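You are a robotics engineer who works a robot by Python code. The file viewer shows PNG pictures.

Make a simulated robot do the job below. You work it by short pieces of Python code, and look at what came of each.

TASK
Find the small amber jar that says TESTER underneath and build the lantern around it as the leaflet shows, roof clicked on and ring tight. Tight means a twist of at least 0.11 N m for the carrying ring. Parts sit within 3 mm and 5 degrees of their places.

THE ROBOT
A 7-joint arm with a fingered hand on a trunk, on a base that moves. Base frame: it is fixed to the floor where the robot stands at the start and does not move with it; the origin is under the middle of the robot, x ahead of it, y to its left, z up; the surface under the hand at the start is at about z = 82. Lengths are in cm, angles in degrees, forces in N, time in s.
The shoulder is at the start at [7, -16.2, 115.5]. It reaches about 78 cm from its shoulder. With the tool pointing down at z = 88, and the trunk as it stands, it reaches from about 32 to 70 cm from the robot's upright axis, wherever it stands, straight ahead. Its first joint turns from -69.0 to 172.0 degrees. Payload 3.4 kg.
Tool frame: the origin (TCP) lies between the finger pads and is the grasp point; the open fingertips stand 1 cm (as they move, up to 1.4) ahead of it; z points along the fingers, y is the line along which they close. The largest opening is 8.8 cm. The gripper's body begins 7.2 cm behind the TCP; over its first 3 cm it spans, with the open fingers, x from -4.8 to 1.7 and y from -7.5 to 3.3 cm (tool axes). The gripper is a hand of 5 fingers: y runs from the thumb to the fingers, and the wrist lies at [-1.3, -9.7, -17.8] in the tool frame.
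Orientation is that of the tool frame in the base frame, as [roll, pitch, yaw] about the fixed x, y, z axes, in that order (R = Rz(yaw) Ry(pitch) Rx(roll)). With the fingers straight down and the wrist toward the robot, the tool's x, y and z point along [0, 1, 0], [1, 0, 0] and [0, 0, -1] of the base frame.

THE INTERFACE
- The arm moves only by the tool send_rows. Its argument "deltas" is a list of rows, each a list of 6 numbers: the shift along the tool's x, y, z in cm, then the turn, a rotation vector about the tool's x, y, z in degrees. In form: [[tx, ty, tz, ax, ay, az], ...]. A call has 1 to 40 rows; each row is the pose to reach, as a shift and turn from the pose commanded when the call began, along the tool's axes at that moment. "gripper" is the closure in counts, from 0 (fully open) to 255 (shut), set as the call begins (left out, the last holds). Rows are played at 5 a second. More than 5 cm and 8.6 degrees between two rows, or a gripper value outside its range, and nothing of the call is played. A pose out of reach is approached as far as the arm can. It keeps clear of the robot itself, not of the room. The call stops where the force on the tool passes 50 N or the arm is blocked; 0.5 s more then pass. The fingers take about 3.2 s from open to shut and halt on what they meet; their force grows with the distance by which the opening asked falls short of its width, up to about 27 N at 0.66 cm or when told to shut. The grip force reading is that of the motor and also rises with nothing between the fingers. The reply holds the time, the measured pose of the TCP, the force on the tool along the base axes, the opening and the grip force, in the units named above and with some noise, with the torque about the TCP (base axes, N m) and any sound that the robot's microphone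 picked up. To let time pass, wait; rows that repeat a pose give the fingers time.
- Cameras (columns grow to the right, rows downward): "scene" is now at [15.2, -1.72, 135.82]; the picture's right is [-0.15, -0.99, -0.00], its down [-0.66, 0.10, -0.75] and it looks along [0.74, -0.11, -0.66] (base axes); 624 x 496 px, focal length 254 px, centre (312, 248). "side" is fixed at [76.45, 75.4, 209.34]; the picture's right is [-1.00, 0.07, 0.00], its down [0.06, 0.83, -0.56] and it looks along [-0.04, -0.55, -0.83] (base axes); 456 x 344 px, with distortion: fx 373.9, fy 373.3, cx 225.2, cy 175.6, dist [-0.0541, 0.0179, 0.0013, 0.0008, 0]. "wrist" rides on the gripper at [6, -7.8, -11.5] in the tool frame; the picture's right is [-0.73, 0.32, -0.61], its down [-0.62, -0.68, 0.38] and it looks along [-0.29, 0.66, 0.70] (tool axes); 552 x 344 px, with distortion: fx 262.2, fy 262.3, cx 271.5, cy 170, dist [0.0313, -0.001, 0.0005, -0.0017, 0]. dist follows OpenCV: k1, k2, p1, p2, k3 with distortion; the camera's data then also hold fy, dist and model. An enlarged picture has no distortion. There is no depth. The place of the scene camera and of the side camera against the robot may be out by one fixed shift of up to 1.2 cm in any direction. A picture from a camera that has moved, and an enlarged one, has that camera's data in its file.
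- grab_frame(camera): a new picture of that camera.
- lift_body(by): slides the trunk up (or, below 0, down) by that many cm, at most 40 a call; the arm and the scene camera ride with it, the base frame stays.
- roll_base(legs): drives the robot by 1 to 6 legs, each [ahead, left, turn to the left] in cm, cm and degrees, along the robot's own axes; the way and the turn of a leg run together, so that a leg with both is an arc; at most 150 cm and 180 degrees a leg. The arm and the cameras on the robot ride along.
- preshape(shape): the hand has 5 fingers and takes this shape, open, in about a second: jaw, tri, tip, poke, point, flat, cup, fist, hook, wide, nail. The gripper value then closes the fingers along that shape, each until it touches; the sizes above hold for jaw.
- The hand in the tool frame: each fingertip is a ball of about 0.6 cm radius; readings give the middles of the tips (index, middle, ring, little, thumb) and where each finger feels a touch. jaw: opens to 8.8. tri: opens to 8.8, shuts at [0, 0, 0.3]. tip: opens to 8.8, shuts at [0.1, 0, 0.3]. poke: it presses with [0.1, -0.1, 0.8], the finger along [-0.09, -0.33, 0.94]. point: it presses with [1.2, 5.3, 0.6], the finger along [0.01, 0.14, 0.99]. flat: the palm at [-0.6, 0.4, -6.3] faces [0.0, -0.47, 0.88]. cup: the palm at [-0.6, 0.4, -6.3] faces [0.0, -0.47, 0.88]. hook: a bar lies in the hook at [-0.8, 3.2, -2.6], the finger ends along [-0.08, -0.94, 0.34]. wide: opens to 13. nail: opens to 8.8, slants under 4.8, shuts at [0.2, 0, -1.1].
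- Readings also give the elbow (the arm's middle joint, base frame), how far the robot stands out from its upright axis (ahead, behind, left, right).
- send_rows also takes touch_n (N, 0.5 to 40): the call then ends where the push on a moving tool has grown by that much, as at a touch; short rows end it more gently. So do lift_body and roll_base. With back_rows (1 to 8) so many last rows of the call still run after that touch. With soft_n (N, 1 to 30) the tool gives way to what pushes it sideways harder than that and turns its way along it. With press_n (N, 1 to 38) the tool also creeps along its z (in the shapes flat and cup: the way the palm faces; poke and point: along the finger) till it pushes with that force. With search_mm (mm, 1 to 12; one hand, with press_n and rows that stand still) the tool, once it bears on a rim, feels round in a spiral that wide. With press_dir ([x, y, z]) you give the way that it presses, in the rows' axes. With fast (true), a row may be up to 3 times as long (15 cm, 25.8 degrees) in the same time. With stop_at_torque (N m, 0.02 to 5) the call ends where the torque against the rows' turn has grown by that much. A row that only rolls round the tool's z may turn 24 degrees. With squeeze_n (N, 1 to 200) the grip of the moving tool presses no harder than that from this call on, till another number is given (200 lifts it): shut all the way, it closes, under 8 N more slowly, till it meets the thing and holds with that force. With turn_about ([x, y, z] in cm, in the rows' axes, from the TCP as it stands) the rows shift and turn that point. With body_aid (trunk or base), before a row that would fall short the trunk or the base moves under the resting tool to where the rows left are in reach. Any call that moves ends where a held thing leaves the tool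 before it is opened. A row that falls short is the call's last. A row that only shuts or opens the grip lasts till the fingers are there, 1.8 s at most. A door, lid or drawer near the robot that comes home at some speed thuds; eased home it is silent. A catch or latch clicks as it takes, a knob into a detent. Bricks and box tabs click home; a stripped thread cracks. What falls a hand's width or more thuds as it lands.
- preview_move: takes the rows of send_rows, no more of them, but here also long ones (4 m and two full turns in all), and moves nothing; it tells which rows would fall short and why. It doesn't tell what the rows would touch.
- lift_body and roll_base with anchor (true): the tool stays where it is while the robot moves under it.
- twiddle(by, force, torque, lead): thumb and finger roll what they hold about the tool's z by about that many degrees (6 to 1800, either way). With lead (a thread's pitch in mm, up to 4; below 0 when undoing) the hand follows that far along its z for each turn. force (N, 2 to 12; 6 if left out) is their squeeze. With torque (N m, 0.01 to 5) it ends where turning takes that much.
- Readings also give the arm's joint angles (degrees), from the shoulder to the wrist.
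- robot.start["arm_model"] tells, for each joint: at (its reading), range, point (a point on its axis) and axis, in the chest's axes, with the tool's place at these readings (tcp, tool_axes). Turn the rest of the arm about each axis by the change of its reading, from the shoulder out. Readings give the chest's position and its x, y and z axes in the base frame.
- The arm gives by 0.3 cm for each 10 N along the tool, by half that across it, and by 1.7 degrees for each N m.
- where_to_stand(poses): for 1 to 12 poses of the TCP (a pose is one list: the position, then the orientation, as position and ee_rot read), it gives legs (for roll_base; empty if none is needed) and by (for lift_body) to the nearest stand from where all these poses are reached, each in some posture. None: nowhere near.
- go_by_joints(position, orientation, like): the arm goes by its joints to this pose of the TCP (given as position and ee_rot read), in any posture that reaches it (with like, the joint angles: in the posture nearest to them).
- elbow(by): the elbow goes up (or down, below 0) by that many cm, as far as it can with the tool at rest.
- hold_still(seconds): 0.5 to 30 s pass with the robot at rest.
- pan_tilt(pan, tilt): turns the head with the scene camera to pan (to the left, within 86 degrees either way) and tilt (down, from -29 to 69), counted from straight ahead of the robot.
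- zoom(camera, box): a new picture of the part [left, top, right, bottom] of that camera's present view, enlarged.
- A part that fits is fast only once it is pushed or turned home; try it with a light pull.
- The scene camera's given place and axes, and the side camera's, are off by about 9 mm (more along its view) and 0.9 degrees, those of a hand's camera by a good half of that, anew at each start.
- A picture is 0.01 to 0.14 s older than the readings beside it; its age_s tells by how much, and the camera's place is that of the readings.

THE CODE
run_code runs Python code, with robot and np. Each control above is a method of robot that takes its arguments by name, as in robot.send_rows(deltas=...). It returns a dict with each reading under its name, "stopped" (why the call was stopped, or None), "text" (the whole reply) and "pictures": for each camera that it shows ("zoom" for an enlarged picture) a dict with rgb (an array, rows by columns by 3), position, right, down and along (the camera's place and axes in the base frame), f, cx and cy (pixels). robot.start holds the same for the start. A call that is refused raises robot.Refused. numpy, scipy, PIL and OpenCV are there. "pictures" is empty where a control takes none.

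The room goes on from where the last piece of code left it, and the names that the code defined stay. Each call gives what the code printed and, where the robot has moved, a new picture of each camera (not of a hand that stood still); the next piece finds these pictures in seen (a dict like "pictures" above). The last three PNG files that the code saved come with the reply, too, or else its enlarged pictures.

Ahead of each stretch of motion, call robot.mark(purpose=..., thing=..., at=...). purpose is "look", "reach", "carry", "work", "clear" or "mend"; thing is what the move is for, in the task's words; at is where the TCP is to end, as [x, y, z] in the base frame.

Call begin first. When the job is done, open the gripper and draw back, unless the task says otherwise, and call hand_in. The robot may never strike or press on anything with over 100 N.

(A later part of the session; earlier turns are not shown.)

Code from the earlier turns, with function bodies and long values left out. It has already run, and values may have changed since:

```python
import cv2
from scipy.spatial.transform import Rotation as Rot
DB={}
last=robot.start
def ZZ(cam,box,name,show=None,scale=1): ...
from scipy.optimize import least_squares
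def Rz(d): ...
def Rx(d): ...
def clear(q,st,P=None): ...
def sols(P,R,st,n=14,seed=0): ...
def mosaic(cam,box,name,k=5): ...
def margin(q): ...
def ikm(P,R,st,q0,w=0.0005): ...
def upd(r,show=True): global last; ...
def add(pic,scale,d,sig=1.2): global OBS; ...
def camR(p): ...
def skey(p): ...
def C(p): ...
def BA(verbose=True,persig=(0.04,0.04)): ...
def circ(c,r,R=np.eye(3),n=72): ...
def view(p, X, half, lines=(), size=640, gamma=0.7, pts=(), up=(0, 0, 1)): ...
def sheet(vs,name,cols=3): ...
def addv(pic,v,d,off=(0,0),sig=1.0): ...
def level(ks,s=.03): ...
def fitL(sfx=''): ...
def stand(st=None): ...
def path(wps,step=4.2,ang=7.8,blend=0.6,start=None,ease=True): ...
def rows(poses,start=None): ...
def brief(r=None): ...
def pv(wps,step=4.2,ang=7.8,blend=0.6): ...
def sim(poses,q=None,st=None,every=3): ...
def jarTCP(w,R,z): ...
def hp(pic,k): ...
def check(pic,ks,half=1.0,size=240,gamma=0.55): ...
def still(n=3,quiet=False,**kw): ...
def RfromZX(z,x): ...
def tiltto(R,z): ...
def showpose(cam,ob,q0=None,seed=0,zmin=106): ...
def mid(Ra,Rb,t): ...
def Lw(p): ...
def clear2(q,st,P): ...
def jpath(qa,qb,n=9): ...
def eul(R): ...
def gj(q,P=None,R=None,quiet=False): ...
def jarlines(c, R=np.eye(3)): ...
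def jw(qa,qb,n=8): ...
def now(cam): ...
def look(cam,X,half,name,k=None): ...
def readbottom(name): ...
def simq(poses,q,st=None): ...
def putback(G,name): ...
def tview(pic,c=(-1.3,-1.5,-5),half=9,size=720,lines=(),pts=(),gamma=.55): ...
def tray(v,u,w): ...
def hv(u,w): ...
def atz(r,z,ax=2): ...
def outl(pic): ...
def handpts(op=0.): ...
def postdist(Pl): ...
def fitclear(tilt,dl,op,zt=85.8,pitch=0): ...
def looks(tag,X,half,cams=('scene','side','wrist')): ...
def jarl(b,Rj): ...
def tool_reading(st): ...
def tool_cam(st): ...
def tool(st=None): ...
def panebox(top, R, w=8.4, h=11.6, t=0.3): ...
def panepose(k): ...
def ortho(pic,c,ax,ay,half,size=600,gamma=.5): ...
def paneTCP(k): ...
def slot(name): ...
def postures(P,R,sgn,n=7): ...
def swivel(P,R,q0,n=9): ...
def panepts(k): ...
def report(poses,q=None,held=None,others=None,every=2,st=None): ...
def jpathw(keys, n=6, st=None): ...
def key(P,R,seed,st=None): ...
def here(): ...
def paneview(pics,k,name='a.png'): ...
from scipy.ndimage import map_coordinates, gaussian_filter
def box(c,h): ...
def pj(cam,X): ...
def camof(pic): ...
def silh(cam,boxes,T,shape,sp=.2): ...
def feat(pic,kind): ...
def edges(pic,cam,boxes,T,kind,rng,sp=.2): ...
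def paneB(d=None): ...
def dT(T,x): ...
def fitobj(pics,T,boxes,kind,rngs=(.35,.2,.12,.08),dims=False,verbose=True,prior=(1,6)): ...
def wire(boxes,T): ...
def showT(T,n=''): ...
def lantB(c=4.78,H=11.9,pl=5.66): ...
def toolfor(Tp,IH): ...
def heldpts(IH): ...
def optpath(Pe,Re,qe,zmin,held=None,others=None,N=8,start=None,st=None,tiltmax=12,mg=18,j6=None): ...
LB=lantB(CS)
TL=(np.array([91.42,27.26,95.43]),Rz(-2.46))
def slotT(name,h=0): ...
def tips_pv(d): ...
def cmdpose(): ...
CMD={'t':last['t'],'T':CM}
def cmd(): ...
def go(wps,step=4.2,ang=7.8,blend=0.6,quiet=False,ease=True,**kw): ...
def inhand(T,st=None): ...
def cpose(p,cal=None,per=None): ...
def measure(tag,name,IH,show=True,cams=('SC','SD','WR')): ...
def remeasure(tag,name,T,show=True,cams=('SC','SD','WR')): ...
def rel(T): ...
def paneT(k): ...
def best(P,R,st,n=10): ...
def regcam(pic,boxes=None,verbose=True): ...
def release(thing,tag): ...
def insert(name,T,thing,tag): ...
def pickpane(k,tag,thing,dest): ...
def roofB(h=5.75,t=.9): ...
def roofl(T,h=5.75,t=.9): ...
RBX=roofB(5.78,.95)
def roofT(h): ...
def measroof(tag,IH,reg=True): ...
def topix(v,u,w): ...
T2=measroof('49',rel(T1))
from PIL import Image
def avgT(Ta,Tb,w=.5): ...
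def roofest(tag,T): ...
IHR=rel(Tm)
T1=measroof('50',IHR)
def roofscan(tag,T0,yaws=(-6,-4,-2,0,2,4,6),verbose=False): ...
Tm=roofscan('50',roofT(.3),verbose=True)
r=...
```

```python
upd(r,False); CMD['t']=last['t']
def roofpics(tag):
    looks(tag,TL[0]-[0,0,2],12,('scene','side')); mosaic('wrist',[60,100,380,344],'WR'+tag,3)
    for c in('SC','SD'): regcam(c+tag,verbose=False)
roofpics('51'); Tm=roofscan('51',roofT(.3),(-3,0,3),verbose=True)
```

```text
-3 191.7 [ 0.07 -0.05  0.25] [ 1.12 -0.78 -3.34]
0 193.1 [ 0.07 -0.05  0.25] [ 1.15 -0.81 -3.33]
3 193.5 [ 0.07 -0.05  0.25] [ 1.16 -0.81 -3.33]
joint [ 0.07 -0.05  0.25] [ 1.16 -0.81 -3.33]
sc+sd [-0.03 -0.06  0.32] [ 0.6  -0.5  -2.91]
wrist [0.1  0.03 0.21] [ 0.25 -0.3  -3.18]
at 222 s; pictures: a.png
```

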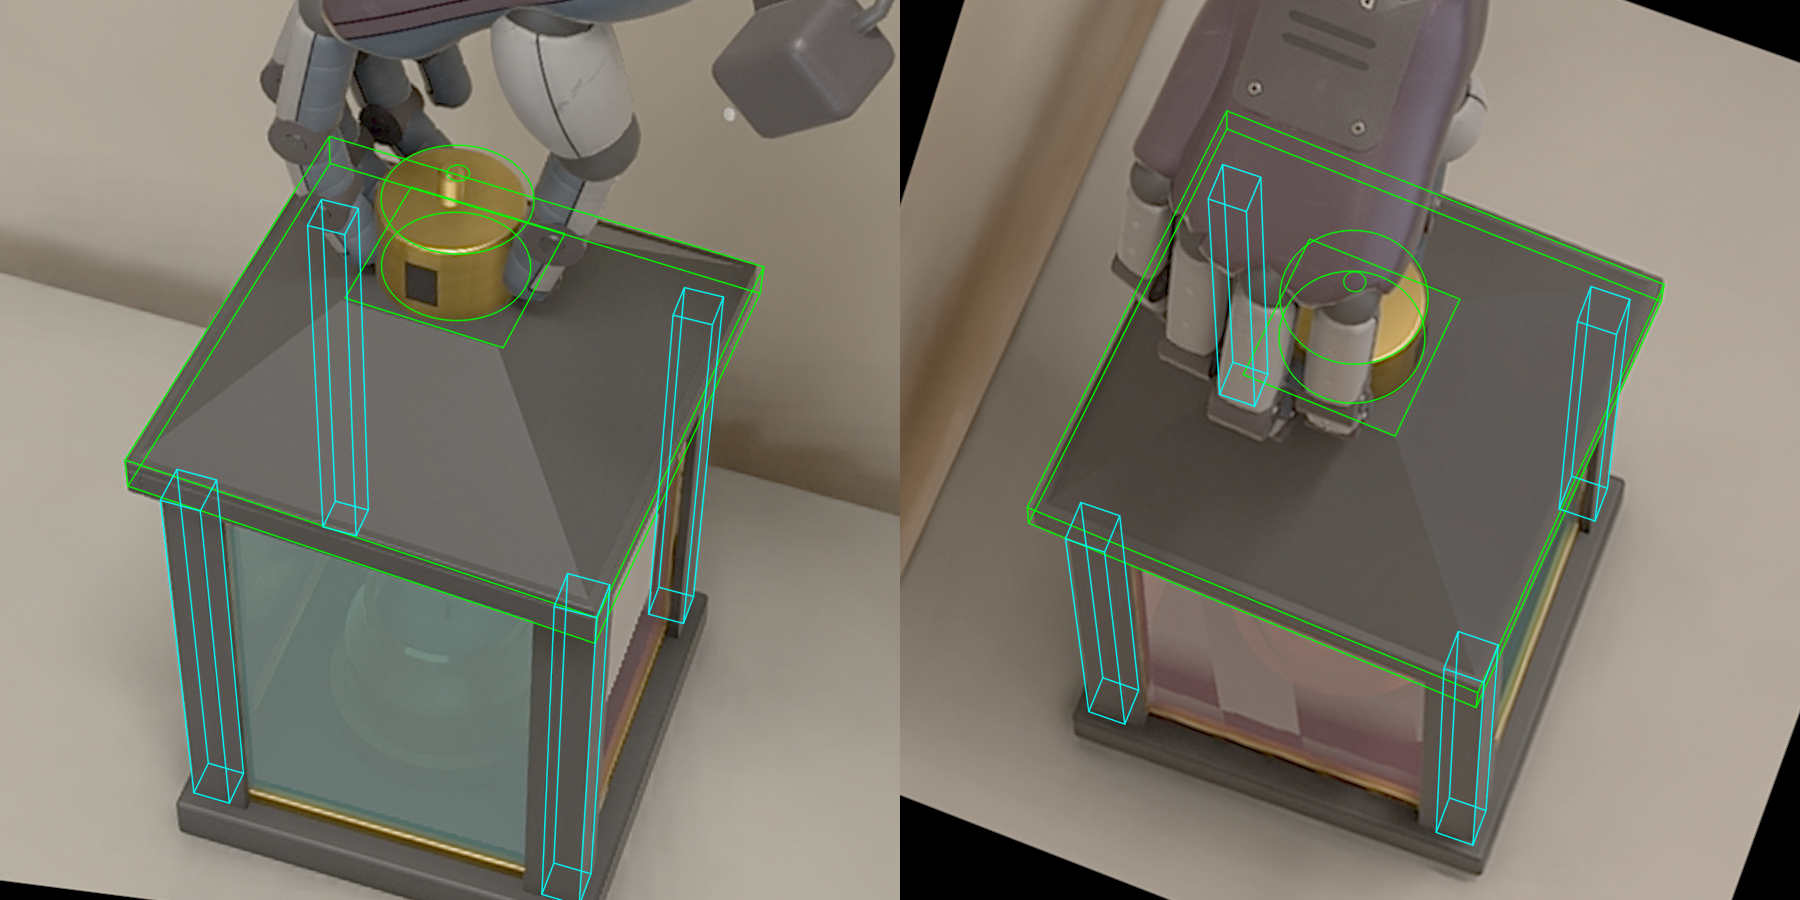

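```python
def wfit(T0,tag='w'):
    p=ZZ('wrist',[60,120,340,344],'WR'+tag)
    Tf=fitobj(['WR'+tag],T0,RBX,'dark',(.5,.3,.15,.08),prior=(.1,1.5),verbose=False)
    return Tf
Tw=Tm
for i in range(5):
    r=upd(robot.send_rows(deltas=[[0.]*6]),False); CMD['t']=last['t']
    Tw=wfit(Tm)
    print(r['t'],(TL[1].T@(Tw[0]-TL[0])).round(3),np.degrees(Rot.from_matrix(TL[1].T@Tw[1]).as_rotvec()),r['fingertips'],r['touch'],r['ft_torque'],r['opening'])
```

```text
222.6 [0.08 0.04 0.19] [ 0.48 -0.89 -3.33] [[0.52, 1.9, 0.32], [-1.02, 1.89, 0.37], [-2.31, 1.35, 0.0], [-3.63, 1.54, -1.13], [0.08, -1.96, 0.17]] [[0.4, 1.59, 0.29], [-0.85, 1.53, 0.29], None, None, [0.1, -1.65, 0.19]] [0.01, 0.0, 0.01] 2.33
222.9 [0.08 0.06 0.19] [ 0.39 -0.7  -3.24] [[0.52, 1.9, 0.32], [-1.02, 1.89, 0.37], [-2.31, 1.35, 0.0], [-3.63, 1.54, -1.13], [0.08, -1.96, 0.17]] [[0.45, 1.72, 0.28], [-0.77, 1.61, 0.23], None, None, [0.01, -1.6, 0.18]] [0.02, -0.01, 0.0] 2.33
223.2 [0.08 0.05 0.19] [ 0.48 -0.87 -3.32] [[0.52, 1.9, 0.32], [-1.02, 1.89, 0.37], [-2.31, 1.35, 0.0], [-3.63, 1.54, -1.13], [0.08, -1.96, 0.17]] [[0.44, 1.66, 0.31], [-0.77, 1.58, 0.27], None, None, [-0.05, -1.6, 0.15]] [-0.01, 0.01, 0.0] 2.33
223.5 [0.08 0.05 0.2 ] [ 0.34 -0.73 -3.36] [[0.52, 1.9, 0.32], [-1.02, 1.89, 0.37], [-2.31, 1.35, 0.0], [-3.63, 1.54, -1.13], [0.08, -1.96, 0.17]] [[0.32, 1.73, 0.28], [-0.81, 1.6, 0.31], None, None, [0.06, -1.61, 0.14]] [0.01, 0.01, 0.0] 2.33
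223.8 [0.08 0.05 0.2 ] [ 0.3  -0.65 -3.29] [[0.52, 1.9, 0.32], [-1.02, 1.89, 0.37], [-2.31, 1.35, 0.0], [-3.63, 1.54, -1.13], [0.08, -1.96, 0.17]] [[0.48, 1.71, 0.29], [-0.85, 1.58, 0.33], None, None, [0.0, -1.54, 0.18]] [0.0, -0.02, -0.01] 2.33
at 224 s; pictures: scene, wrist, side, 879_zoom.png, 881_zoom.png, 883_zoom.png
```

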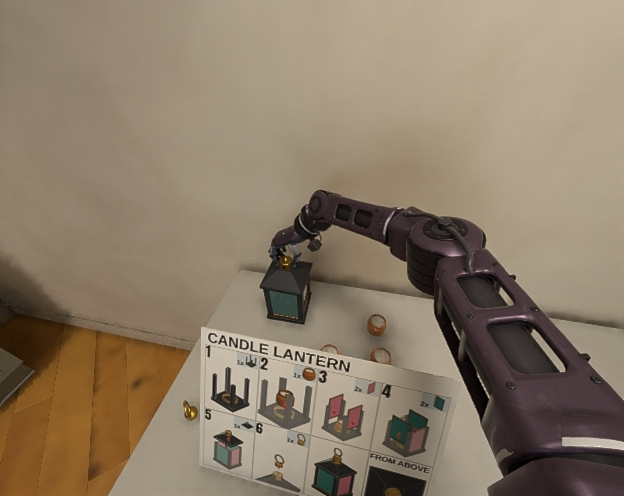

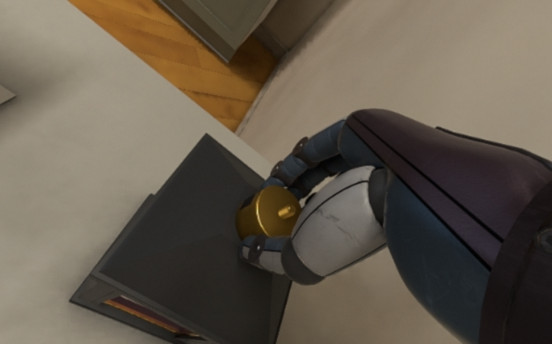

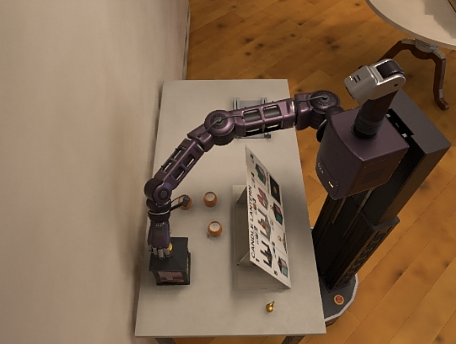

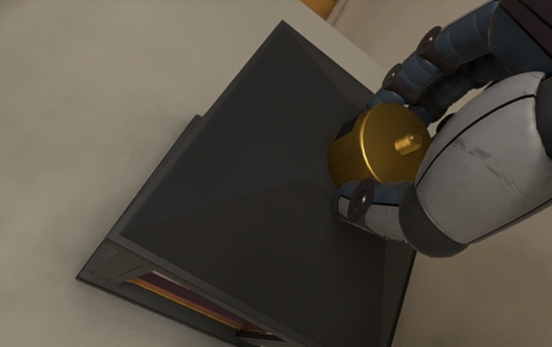

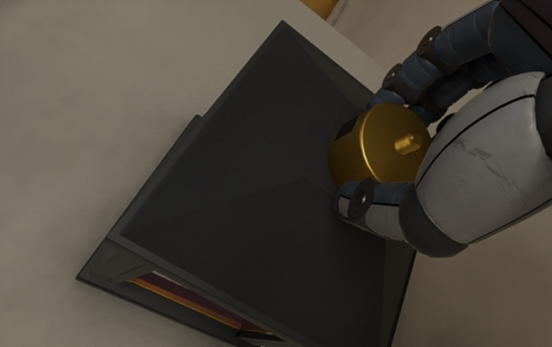

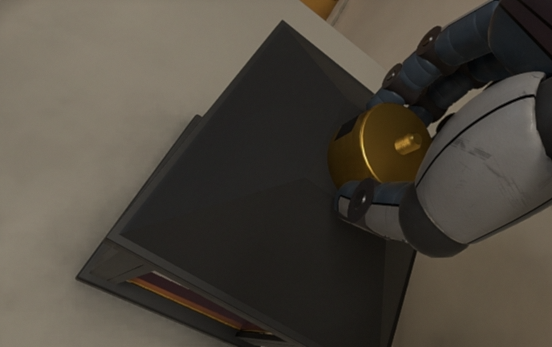

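```python
roofpics('52'); Tm=roofscan('52',Tm,(0,))
Ts=fitobj(['SC52','SD52'],Tm,RBX,'dark',(.12,.08),verbose=False); Tm=roofest('52',Ts)
IHR=rel(Tm)
go([toolfor(roofT(0.2),IHR),toolfor(roofT(-0.2),IHR)],step=0.25,ang=2.0,blend=0.1)
roofpics('53'); Tm=roofscan('53',roofT(-.1),(-3,0,3))
```

```text
joint [ 0.07 -0.05  0.26] [ 1.11 -0.69 -3.34]
sc+sd [-0.03 -0.05  0.31] [ 0.64 -0.51 -2.86]
wrist [0.09 0.04 0.22] [ 0.23 -0.27 -3.17]
est [0.045, 0.005, 0.252] [ 0.41 -0.39 -3.04]
t: 225.2
position: [91.35, 27.18, 100.47]
ee_rot: [-179.9, -1.3, 177.1]
ft_force: [-1.0, 0.0, -1.4]
ft_torque: [-0.04, 0.0, 0.03]
opening: 2.33
finger_force: 26.8
fingertips: [[0.52, 1.9, 0.32], [-1.02, 1.89, 0.37], [-2.31, 1.35, 0.0], [-3.63, 1.54, -1.13], [0.08, -1.96, 0.17]]
touch: [[0.41, 1.66, 0.38], [-0.77, 1.61, 0.25], -, -, [-0.01, -1.63, 0.18]]
joint angles: [83.9, 15.7, -100.9, 45.4, 125.5, -52.4, -54.6]
elbow: [72.39, 1.08, 123.92]
joints allow a turn about the tool's z of: [30.0, -10.0]
robot x, y, heading: [30.51, 11.63, 15.9]
chest position: [30.71, 11.59, 127.77]
stopped: None | leaflet clearance [10.6 12.6 22.3 17.  23.6]
joint [-0.   -0.08 -0.2 ] [ 0.35  0.24 -0.33]
sc+sd [-0.05 -0.08 -0.17] [-0.14  0.81 -0.08]
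wrist [ 0.   -0.16 -0.17] [ 1.21  0.19 -0.34]
at 225 s; pictures: scene, wrist, side, a.png
```

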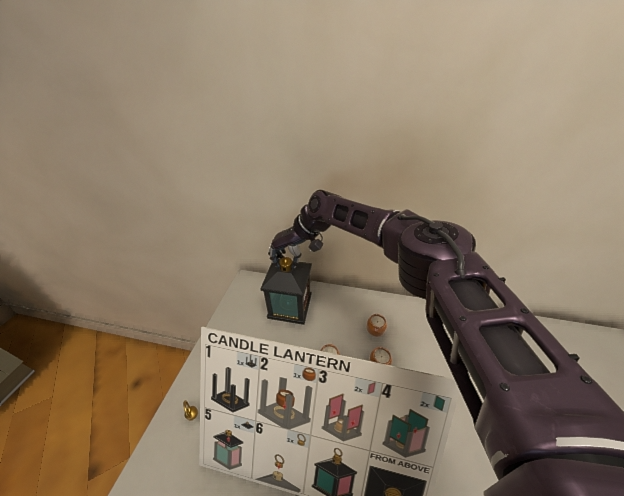

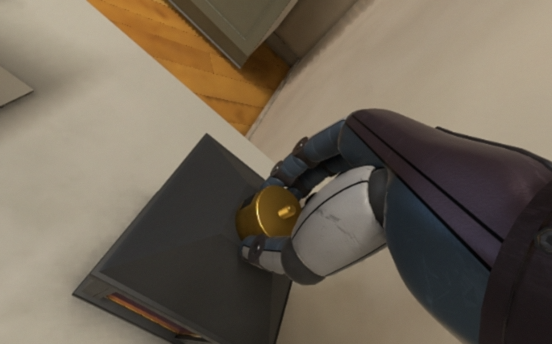

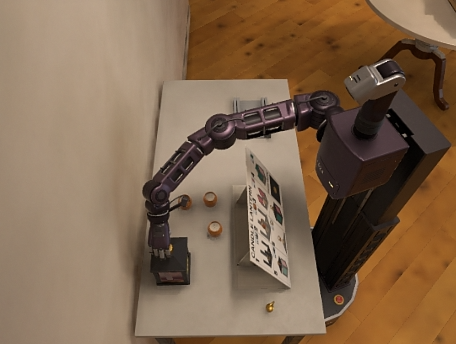

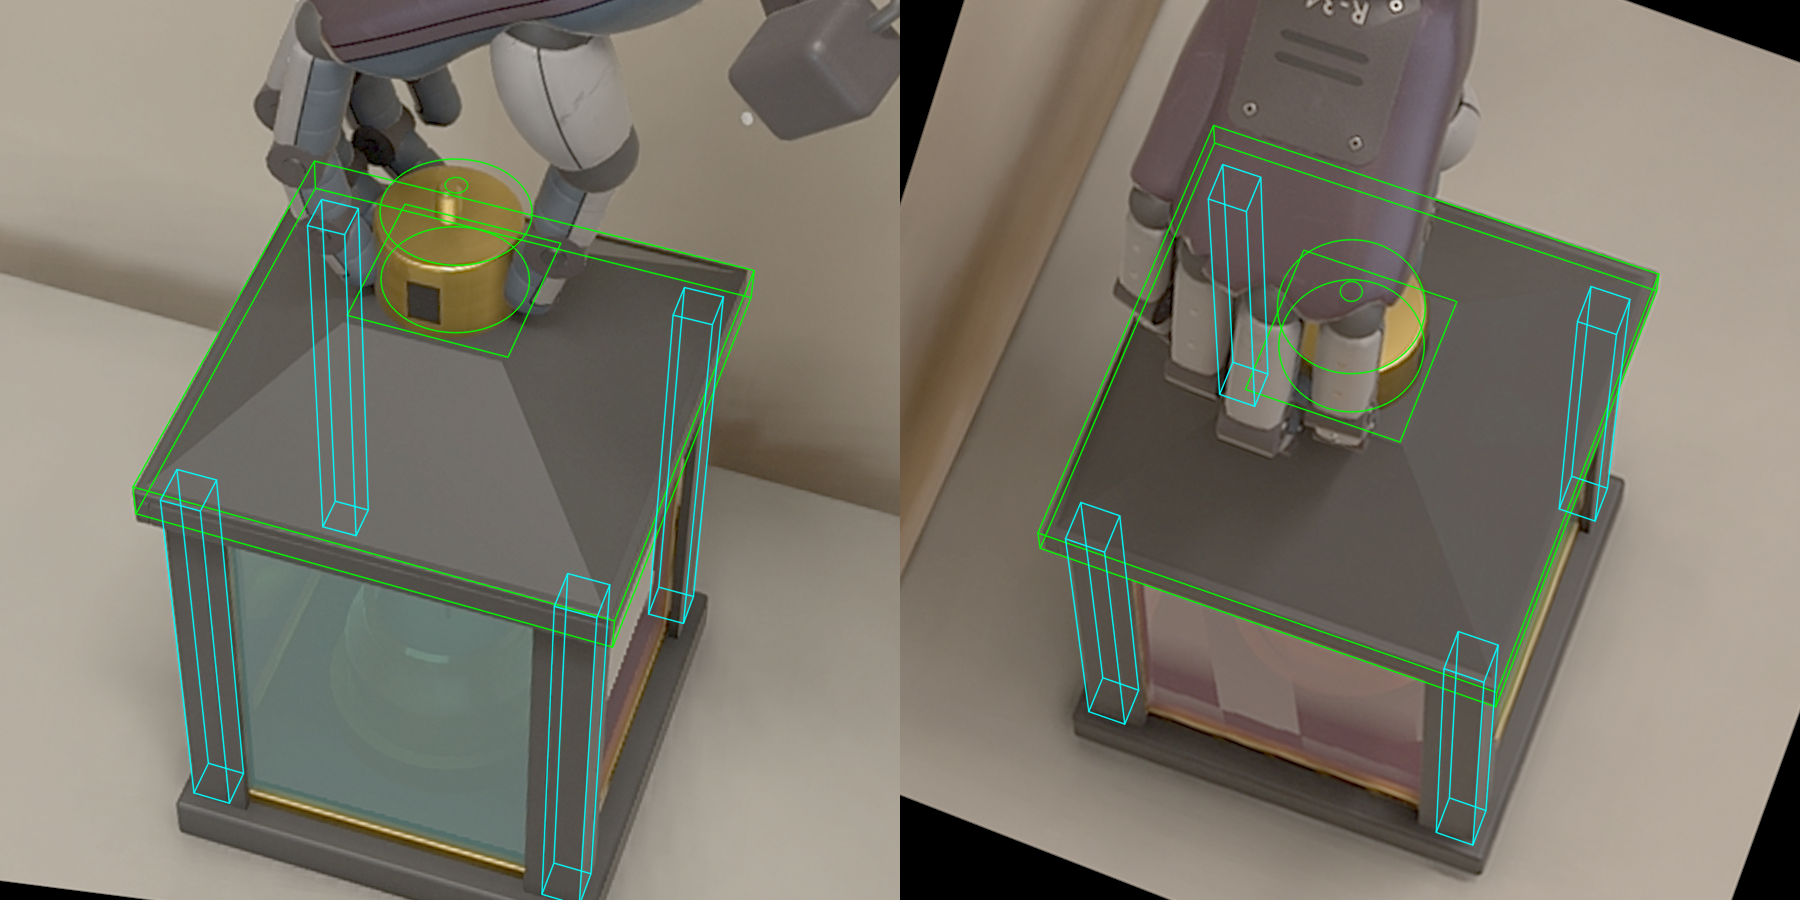

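```python
P,R=cmd()
robot.mark(purpose='work',thing='roof',at=(P-[0,0,.5]).round(1).tolist())
r=go([(P-[0,0,1.1],R)],step=0.15,touch_n=16,ease=False)
print(r['text'])
```

```text
t: 226.9
position: [91.26, 27.09, 99.95]
ee_rot: [179.9, -0.9, 176.9]
ft_force: [2.2, -0.5, 7.4]
ft_torque: [-0.01, -0.01, -0.02]
opening: 2.32
finger_force: 27.5
fingertips: [[0.52, 1.9, 0.32], [-1.02, 1.89, 0.37], [-2.31, 1.35, 0.0], [-3.63, 1.54, -1.13], [0.08, -1.96, 0.17]]
touch: [[0.39, 1.64, 0.25], [-0.82, 1.67, 0.31], -, -, [0.08, -1.59, 0.18]]
joint angles: [83.0, 15.1, -100.3, 44.0, 125.4, -52.3, -55.6]
elbow: [71.98, 1.75, 123.77]
joints allow a turn about the tool's z of: [30.0, -10.0]
robot x, y, heading: [30.51, 11.63, 15.9]
chest position: [30.64, 11.7, 127.73]
heard: snap
stopped: None | leaflet clearance [10.2 12.1 22.3 16.9 23.6]
t: 226.9
position: [91.26, 27.09, 99.95]
ee_rot: [179.9, -0.9, 176.9]
ft_force: [2.2, -0.5, 7.4]
ft_torque: [-0.01, -0.01, -0.02]
opening: 2.32
finger_force: 27.5
shape: jaw
fingertips: [[0.52, 1.9, 0.32], [-1.02, 1.89, 0.37], [-2.31, 1.35, 0.0], [-3.63, 1.54, -1.13], [0.08, -1.96, 0.17]]
touch: [[0.39, 1.64, 0.25], [-0.82, 1.67, 0.31], -, -, [0.08, -1.59, 0.18]]
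joint angles: [83.0, 15.1, -100.3, 44.0, 125.4, -52.3, -55.6]
elbow: [71.98, 1.75, 123.77]
joints allow a turn about the tool's z of: [30.0, -10.0]
trunk travel left (down, up): [-76.2, 17.8]
robot x, y, heading: [30.51, 11.63, 15.9]
stands out: [68.4, 26.1, 26.1, 28.5]
chest position: [30.64, 11.7, 127.73]
chest axes: [[0.9611, 0.2762, -0.0005], [-0.2762, 0.9611, 0.0014], [0.0009, -0.0012, 1.0]]
head pan, tilt: [-8.4, 41.6]
heard: snap
at 227 s; pictures: scene, wrist, side
```

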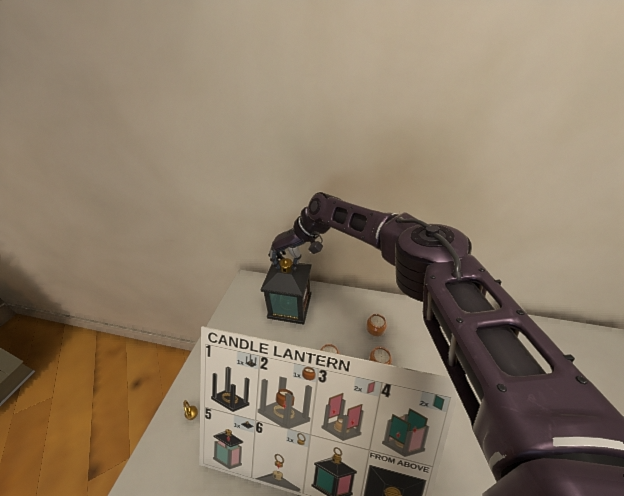

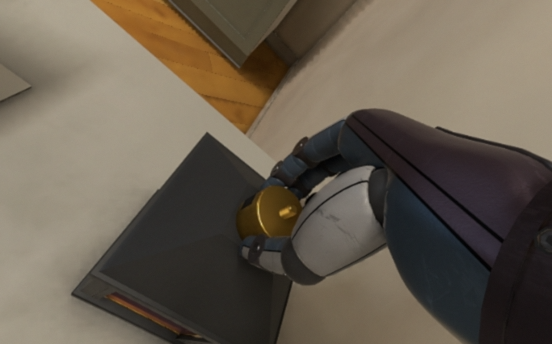

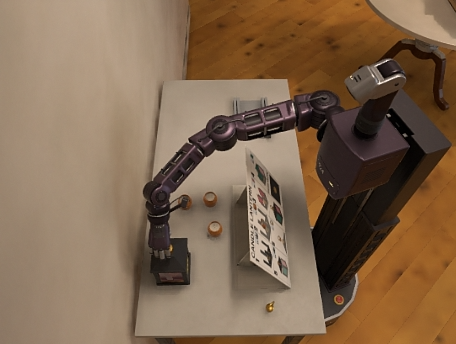

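```python
roofpics('54'); Tm=roofscan('54',roofT(-.6),(-1,0,1))
```

```text
joint [ 0.03 -0.04 -0.67] [ 0.66 -0.17 -0.5 ]
sc+sd [-0.03 -0.04 -0.64] [ 0.31 -0.19 -0.07]
wrist [ 0.04 -0.12 -0.65] [ 1.58 -0.17 -0.57]
at 227 s; pictures: a.png
```

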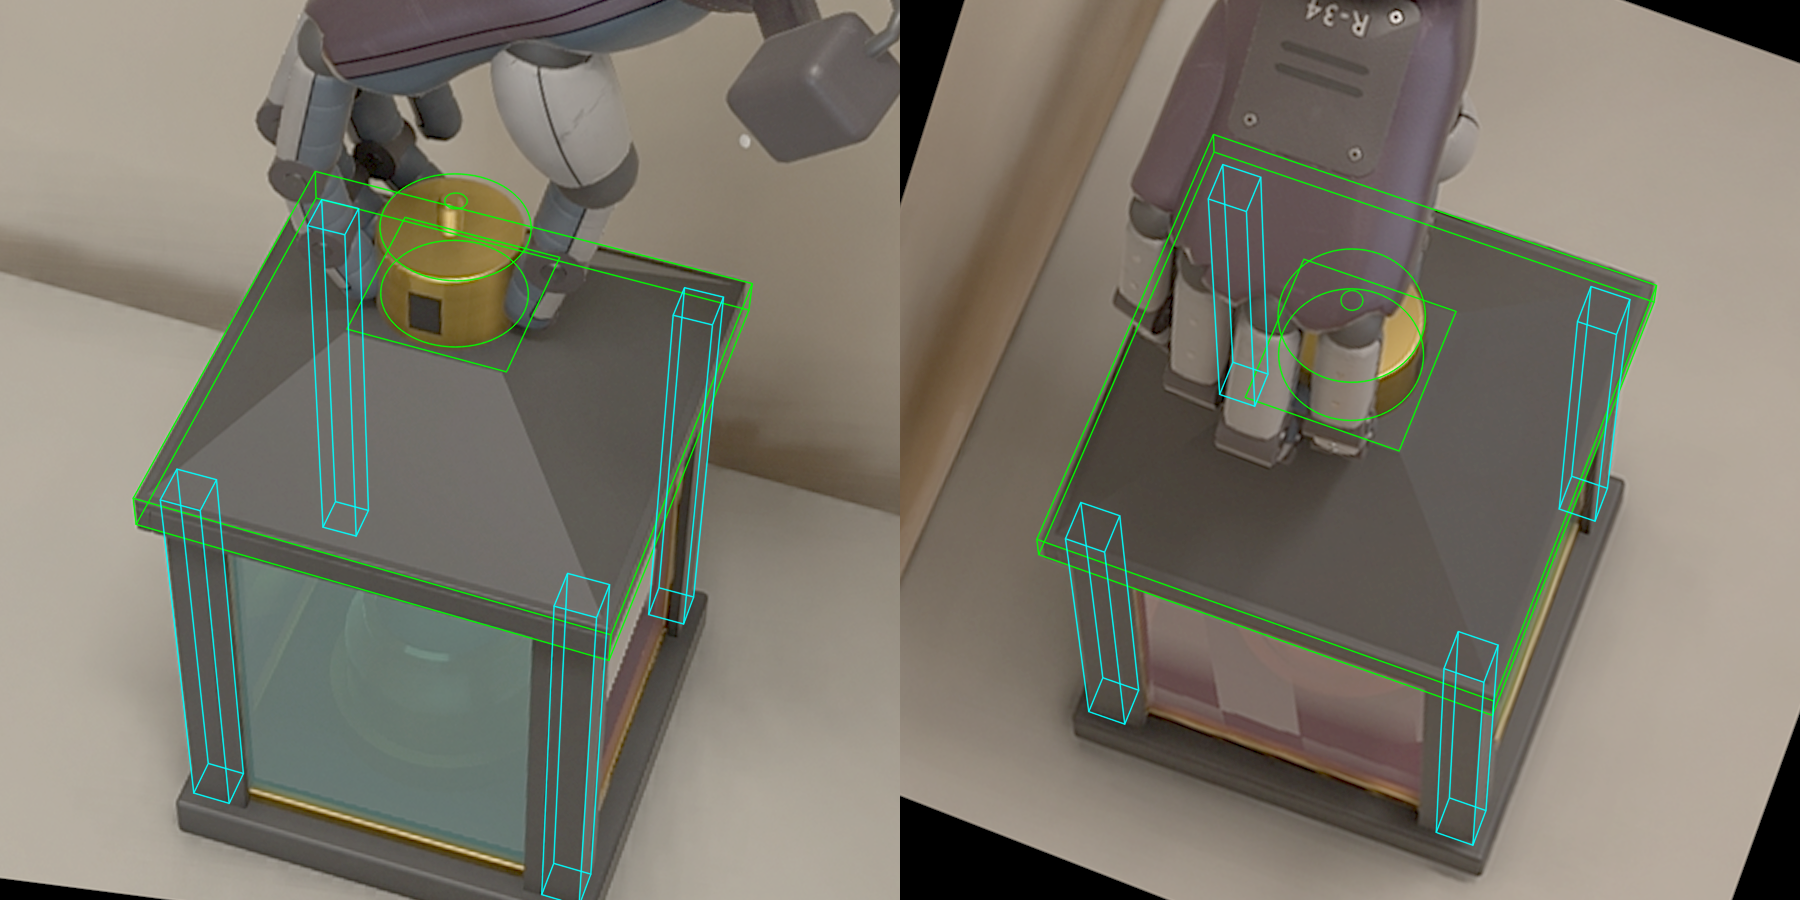

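```python
P1,R=cmd(); print(P,P1)
Pt=P-[0,0,.5]+[0,0,.3]
ps=path([(Pt,R)],.25,5,.5,(P1,R),False); rw=rows(ps,(P1,R)); rw=list(rw)+[rw[-1]]*3
r=upd(robot.send_rows(deltas=rw),False); CMD.update(t=last['t'],T=(Pt,R)); brief()
roofpics('55'); Tm=roofscan('55',roofT(-.6),(-1,0,1))
```

```text
[ 91.26  27.12 100.43] [91.26 27.12 99.33]
t: 228.4
position: [91.34, 27.14, 100.06]
ee_rot: [-179.8, -1.2, 176.9]
ft_force: [0.4, -0.6, -6.3]
mean force: [1.06, -0.02, -6.57]
ft_torque: [0.0, 0.0, 0.03]
opening: 2.32
finger_force: 26.9
fingertips: [[0.52, 1.9, 0.32], [-1.02, 1.89, 0.37], [-2.31, 1.35, 0.0], [-3.63, 1.54, -1.13], [0.08, -1.96, 0.17]]
touch: [[0.44, 1.6, 0.3], [-0.72, 1.52, 0.34], -, -, [-0.02, -1.58, 0.14]]
joint angles: [83.4, 15.6, -100.4, 45.3, 124.9, -52.3, -54.7]
elbow: [72.19, 0.89, 123.83]
joints allow a turn about the tool's z of: [30.0, -10.0]
robot x, y, heading: [30.51, 11.63, 15.9]
chest position: [30.87, 11.75, 127.79]
stopped: None | leaflet clearance [10.4 12.5 22.4 17.  23.6]
joint [ 0.05 -0.03 -0.57] [ 0.9   0.58 -0.47]
sc+sd [-0.   -0.04 -0.66] [ 0.11  0.59 -0.13]
wrist [ 0.05 -0.04 -0.55] [ 1.39  0.06 -0.46]
at 228 s; pictures: scene, wrist, side, a.png
```

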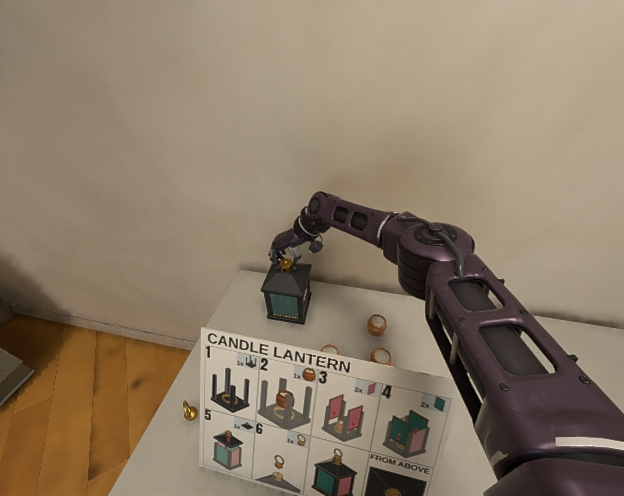

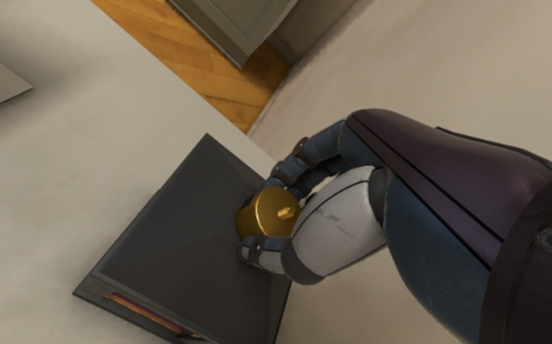

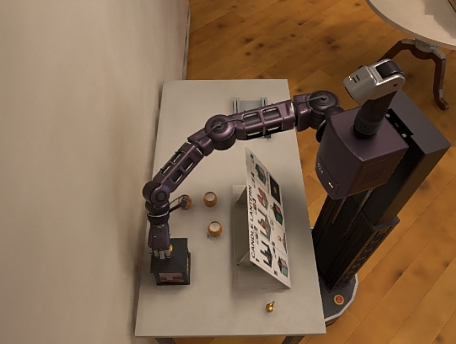

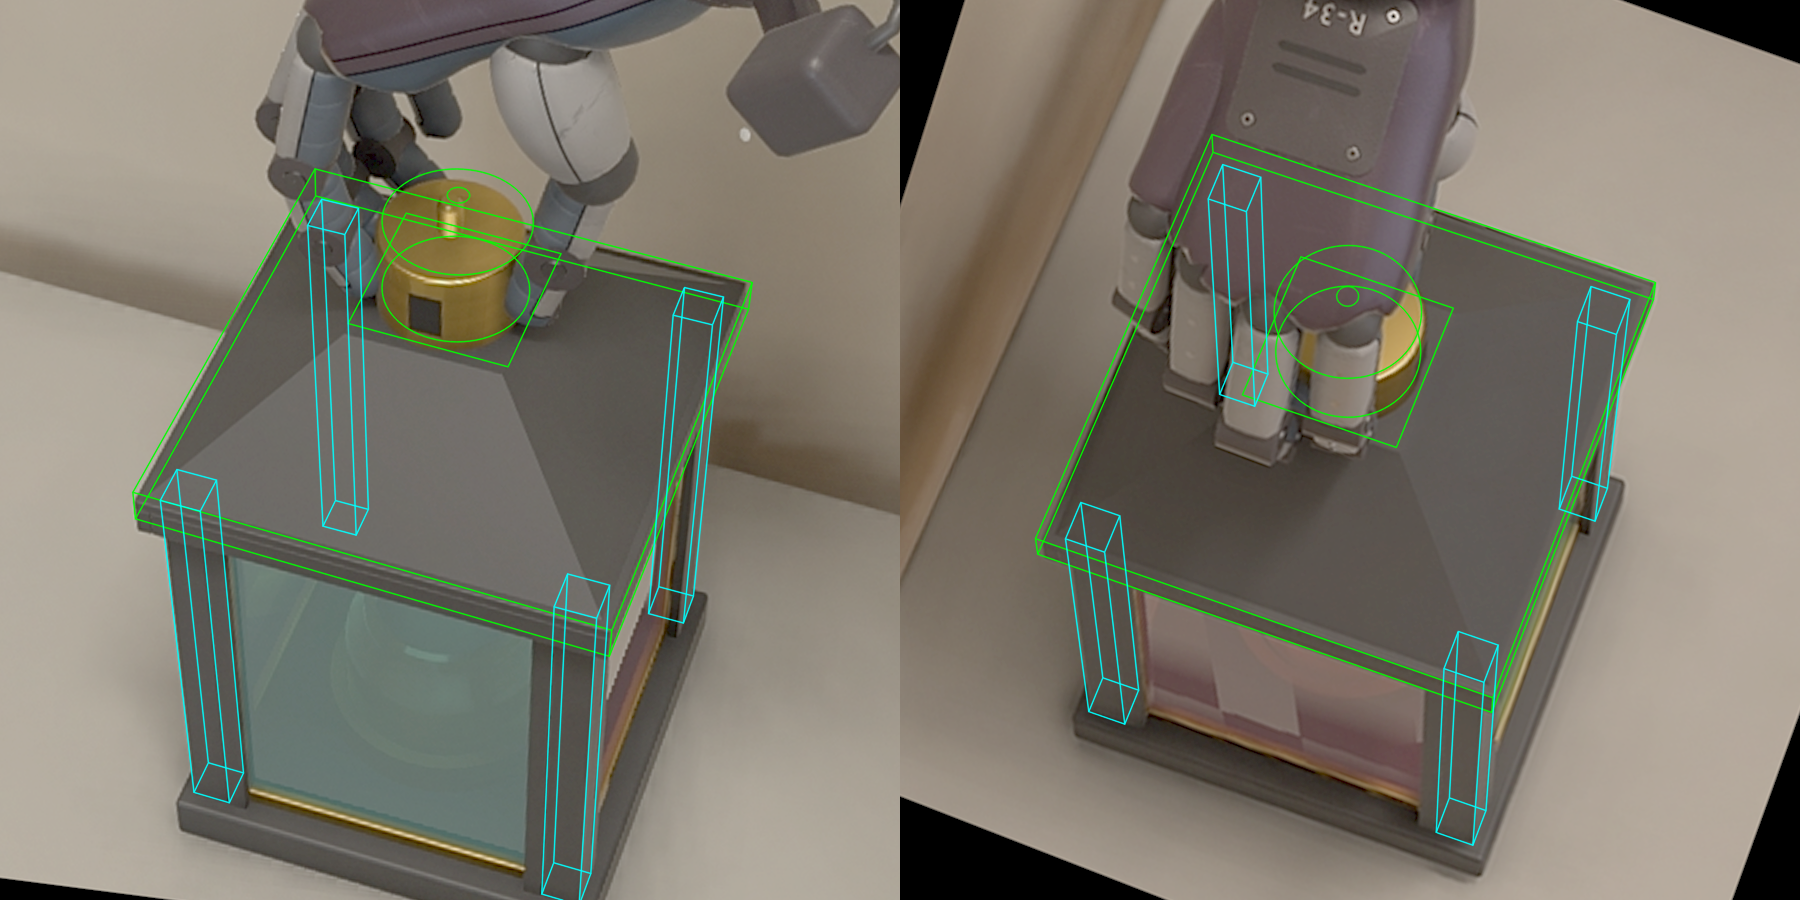

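```python
XR=np.array([59.8,43.5,84.5])
looks('R1',XR,5,('scene','side'))
vs=[view(p,XR,4.5,size=700,gamma=.7) for p in('SCR1','SDR1','SC0','SC1')]
sheet(vs,'a.png',2)
```

```text
at 228 s; pictures: a.png
```

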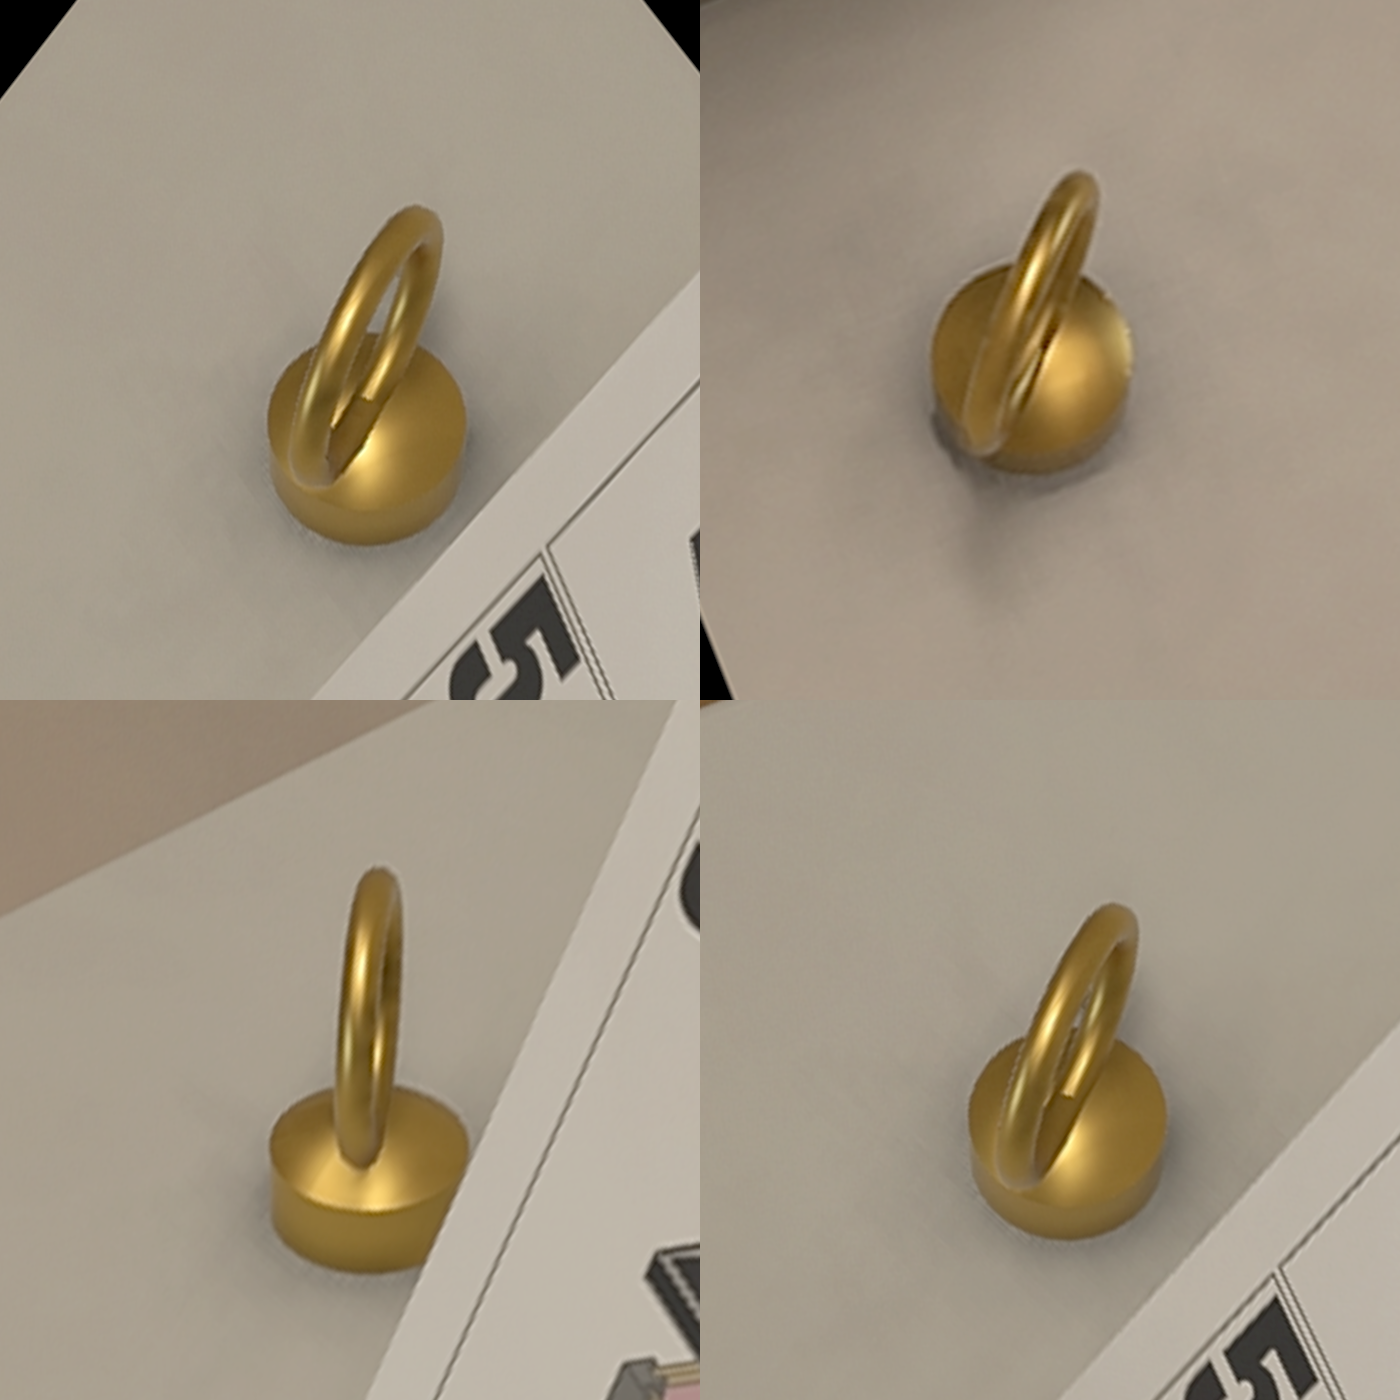

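```python
def goldcontour(v,th=.5,step=6):
    I=gaussian_filter((255*(v['rgb']/255.)**(1/.7)).astype(np.float32),(1,1,0)); G=(I[...,1]-I[...,2])/(I.sum(2)+15)*4
    m=(G>th).astype(np.uint8); m=cv2.morphologyEx(m,cv2.MORPH_CLOSE,np.ones((7,7),np.uint8))
    cs,_=cv2.findContours(m,cv2.RETR_EXTERNAL,cv2.CHAIN_APPROX_NONE); c=max(cs,key=cv2.contourArea)[:,0].astype(float)
    return c[::step]
def ringsdf(X,d):
    rc,hc,hz,Rm,rm=d
    rr=np.hypot(X[...,0],X[...,1]); a=rr-rc; b=np.abs(X[...,2]-hc/2)-hc/2
    s1=np.minimum(np.maximum(a,b),0)+np.hypot(np.maximum(a,0),np.maximum(b,0))
    s2=np.hypot(np.hypot(X[...,0],X[...,2]-hz)-Rm,X[...,1])-rm
    return np.minimum(s1,s2)
def vrays(v,U):
    W=((U[:,0]-v['cx'])/v['f'])[:,None]*v['right']+((U[:,1]-v['cy'])/v['f'])[:,None]*v['down']+v['along']
    return W/np.linalg.norm(W,axis=1)[:,None]
def ringres(v,U,Tr,d):
    W=vrays(v,U)@Tr[1]; o=(v['position']-Tr[0])@Tr[1]; t0=((np.array([0,0,2.5])-o)*W).sum(1)
    X=o+(t0[:,None]+np.linspace(-3.5,3.5,141))[...,None]*W[:,None]
    return ringsdf(X,d).min(1)
Us=[goldcontour(v) for v in vs]
def f(x):
    Tr=(np.array([x[0],x[1],82.0]),Rz(x[2])); o=x[8:].reshape(-1,2)
    return np.concatenate([ringres(v,U+oo*78,Tr,x[3:8]) for v,U,oo in zip(vs,Us,o)]+[x[8:]*.2])
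s=least_squares(f,np.r_[60,43.5,42,1.3,1.1,3.3,1.7,.28,np.zeros(8)],loss='soft_l1',f_scale=.03)
print(s.x.round(3),np.median(np.abs(s.fun)))
RD=s.x[3:8].copy(); TR=(np.array([s.x[0],s.x[1],82.0]),Rz(s.x[2]))
def ringl(T,d=None):
    rc,hc,hz,Rm,rm=RD if d is None else d; c=T[0]+T[1]@[0,0,hz]; Rr=T[1]@Rx(90)
    return [circ(T[0],rc,T[1]),circ(T[0]+T[1]@[0,0,hc],rc,T[1]),circ(c,Rm,Rr),circ(c,Rm+rm,Rr),circ(c,Rm-rm,Rr)]
sheet([view(p,XR,4.5,ringl(TR),size=600,gamma=.7) for p in('SCR1','SDR1','SC0','SC1')],'a.png',2)
print(robot.start['arm_model'])
```

```text
[59.87 43.17 39.44  1.25  1.17  3.21  1.64  0.22 -0.02 -0.04  0.04  0.06  0.04 -0.04 -0.01 -0.02] 0.010237010345900799
{'at': [140.96, 41.66, -112.81, 120.61, 92.31, -73.26, 76.52], 'range': [[-66.0, 170.0], [-23.0, 147.0], [-147.0, 147.0], [2.0, 144.0], [-164.0, 164.0], [-81.0, 81.0], [-172.0, 172.0]], 'point': [[6.94, -9.33, 0.02], [6.94, -15.99, 0.03], [11.3, -22.14, 5.42], [23.43, -34.53, 18.65], [28.52, -27.38, 19.6], [34.76, -10.86, 17.88], [38.08, -10.86, 13.49]], 'axis': [[0.0, -1.0, 0.0015], [0.7771, -0.001, -0.6294], [0.4702, -0.6638, 0.5815], [-0.5541, 0.2909, 0.78], [0.3518, 0.931, -0.0973], [0.7762, -0.2321, 0.5862], [0.6023, -0.0016, -0.7983]], 'slides': [False, False, False, False, False, False, False], 'tcp': [44.46, -9.63, 0.1], 'tool_axes': [[0.0002, 1.0, -0.0019], [1.0, -0.0001, 0.0006], [0.0006, -0.0019, -1.0]]}
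at 228 s; pictures: a.png
```

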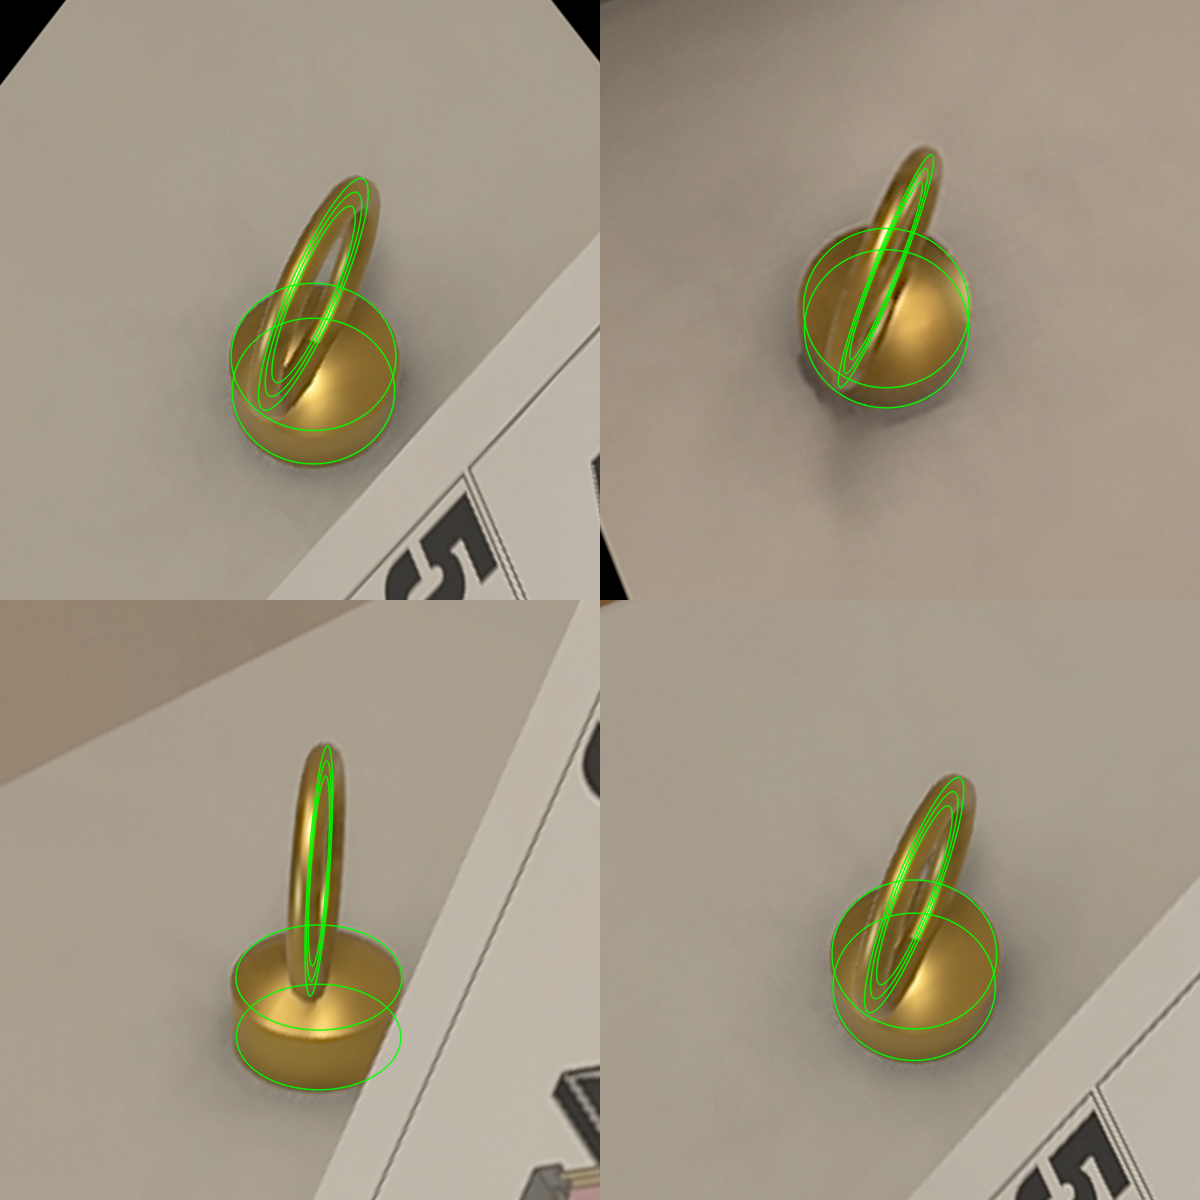

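```python
mosaic('side',[200,150,456,344],'SDfl',5)
Image.fromarray((255*(DB['SDfl']['rgb']/255.)**.7).astype(np.uint8)).save('a.png')
im=Image.fromarray((255*(DB['SC0']['rgb']/255.)**.7).astype(np.uint8)); print(im.size); im.thumbnail((1600,1600)); im.save('b.png')
im=Image.fromarray((255*(DB['sc0']['rgb']/255.)**.7).astype(np.uint8)); im.resize((1248,992)).save('c.png')
```

```text
(2950, 1125)
at 228 s; pictures: a.png, b.png, c.png
```

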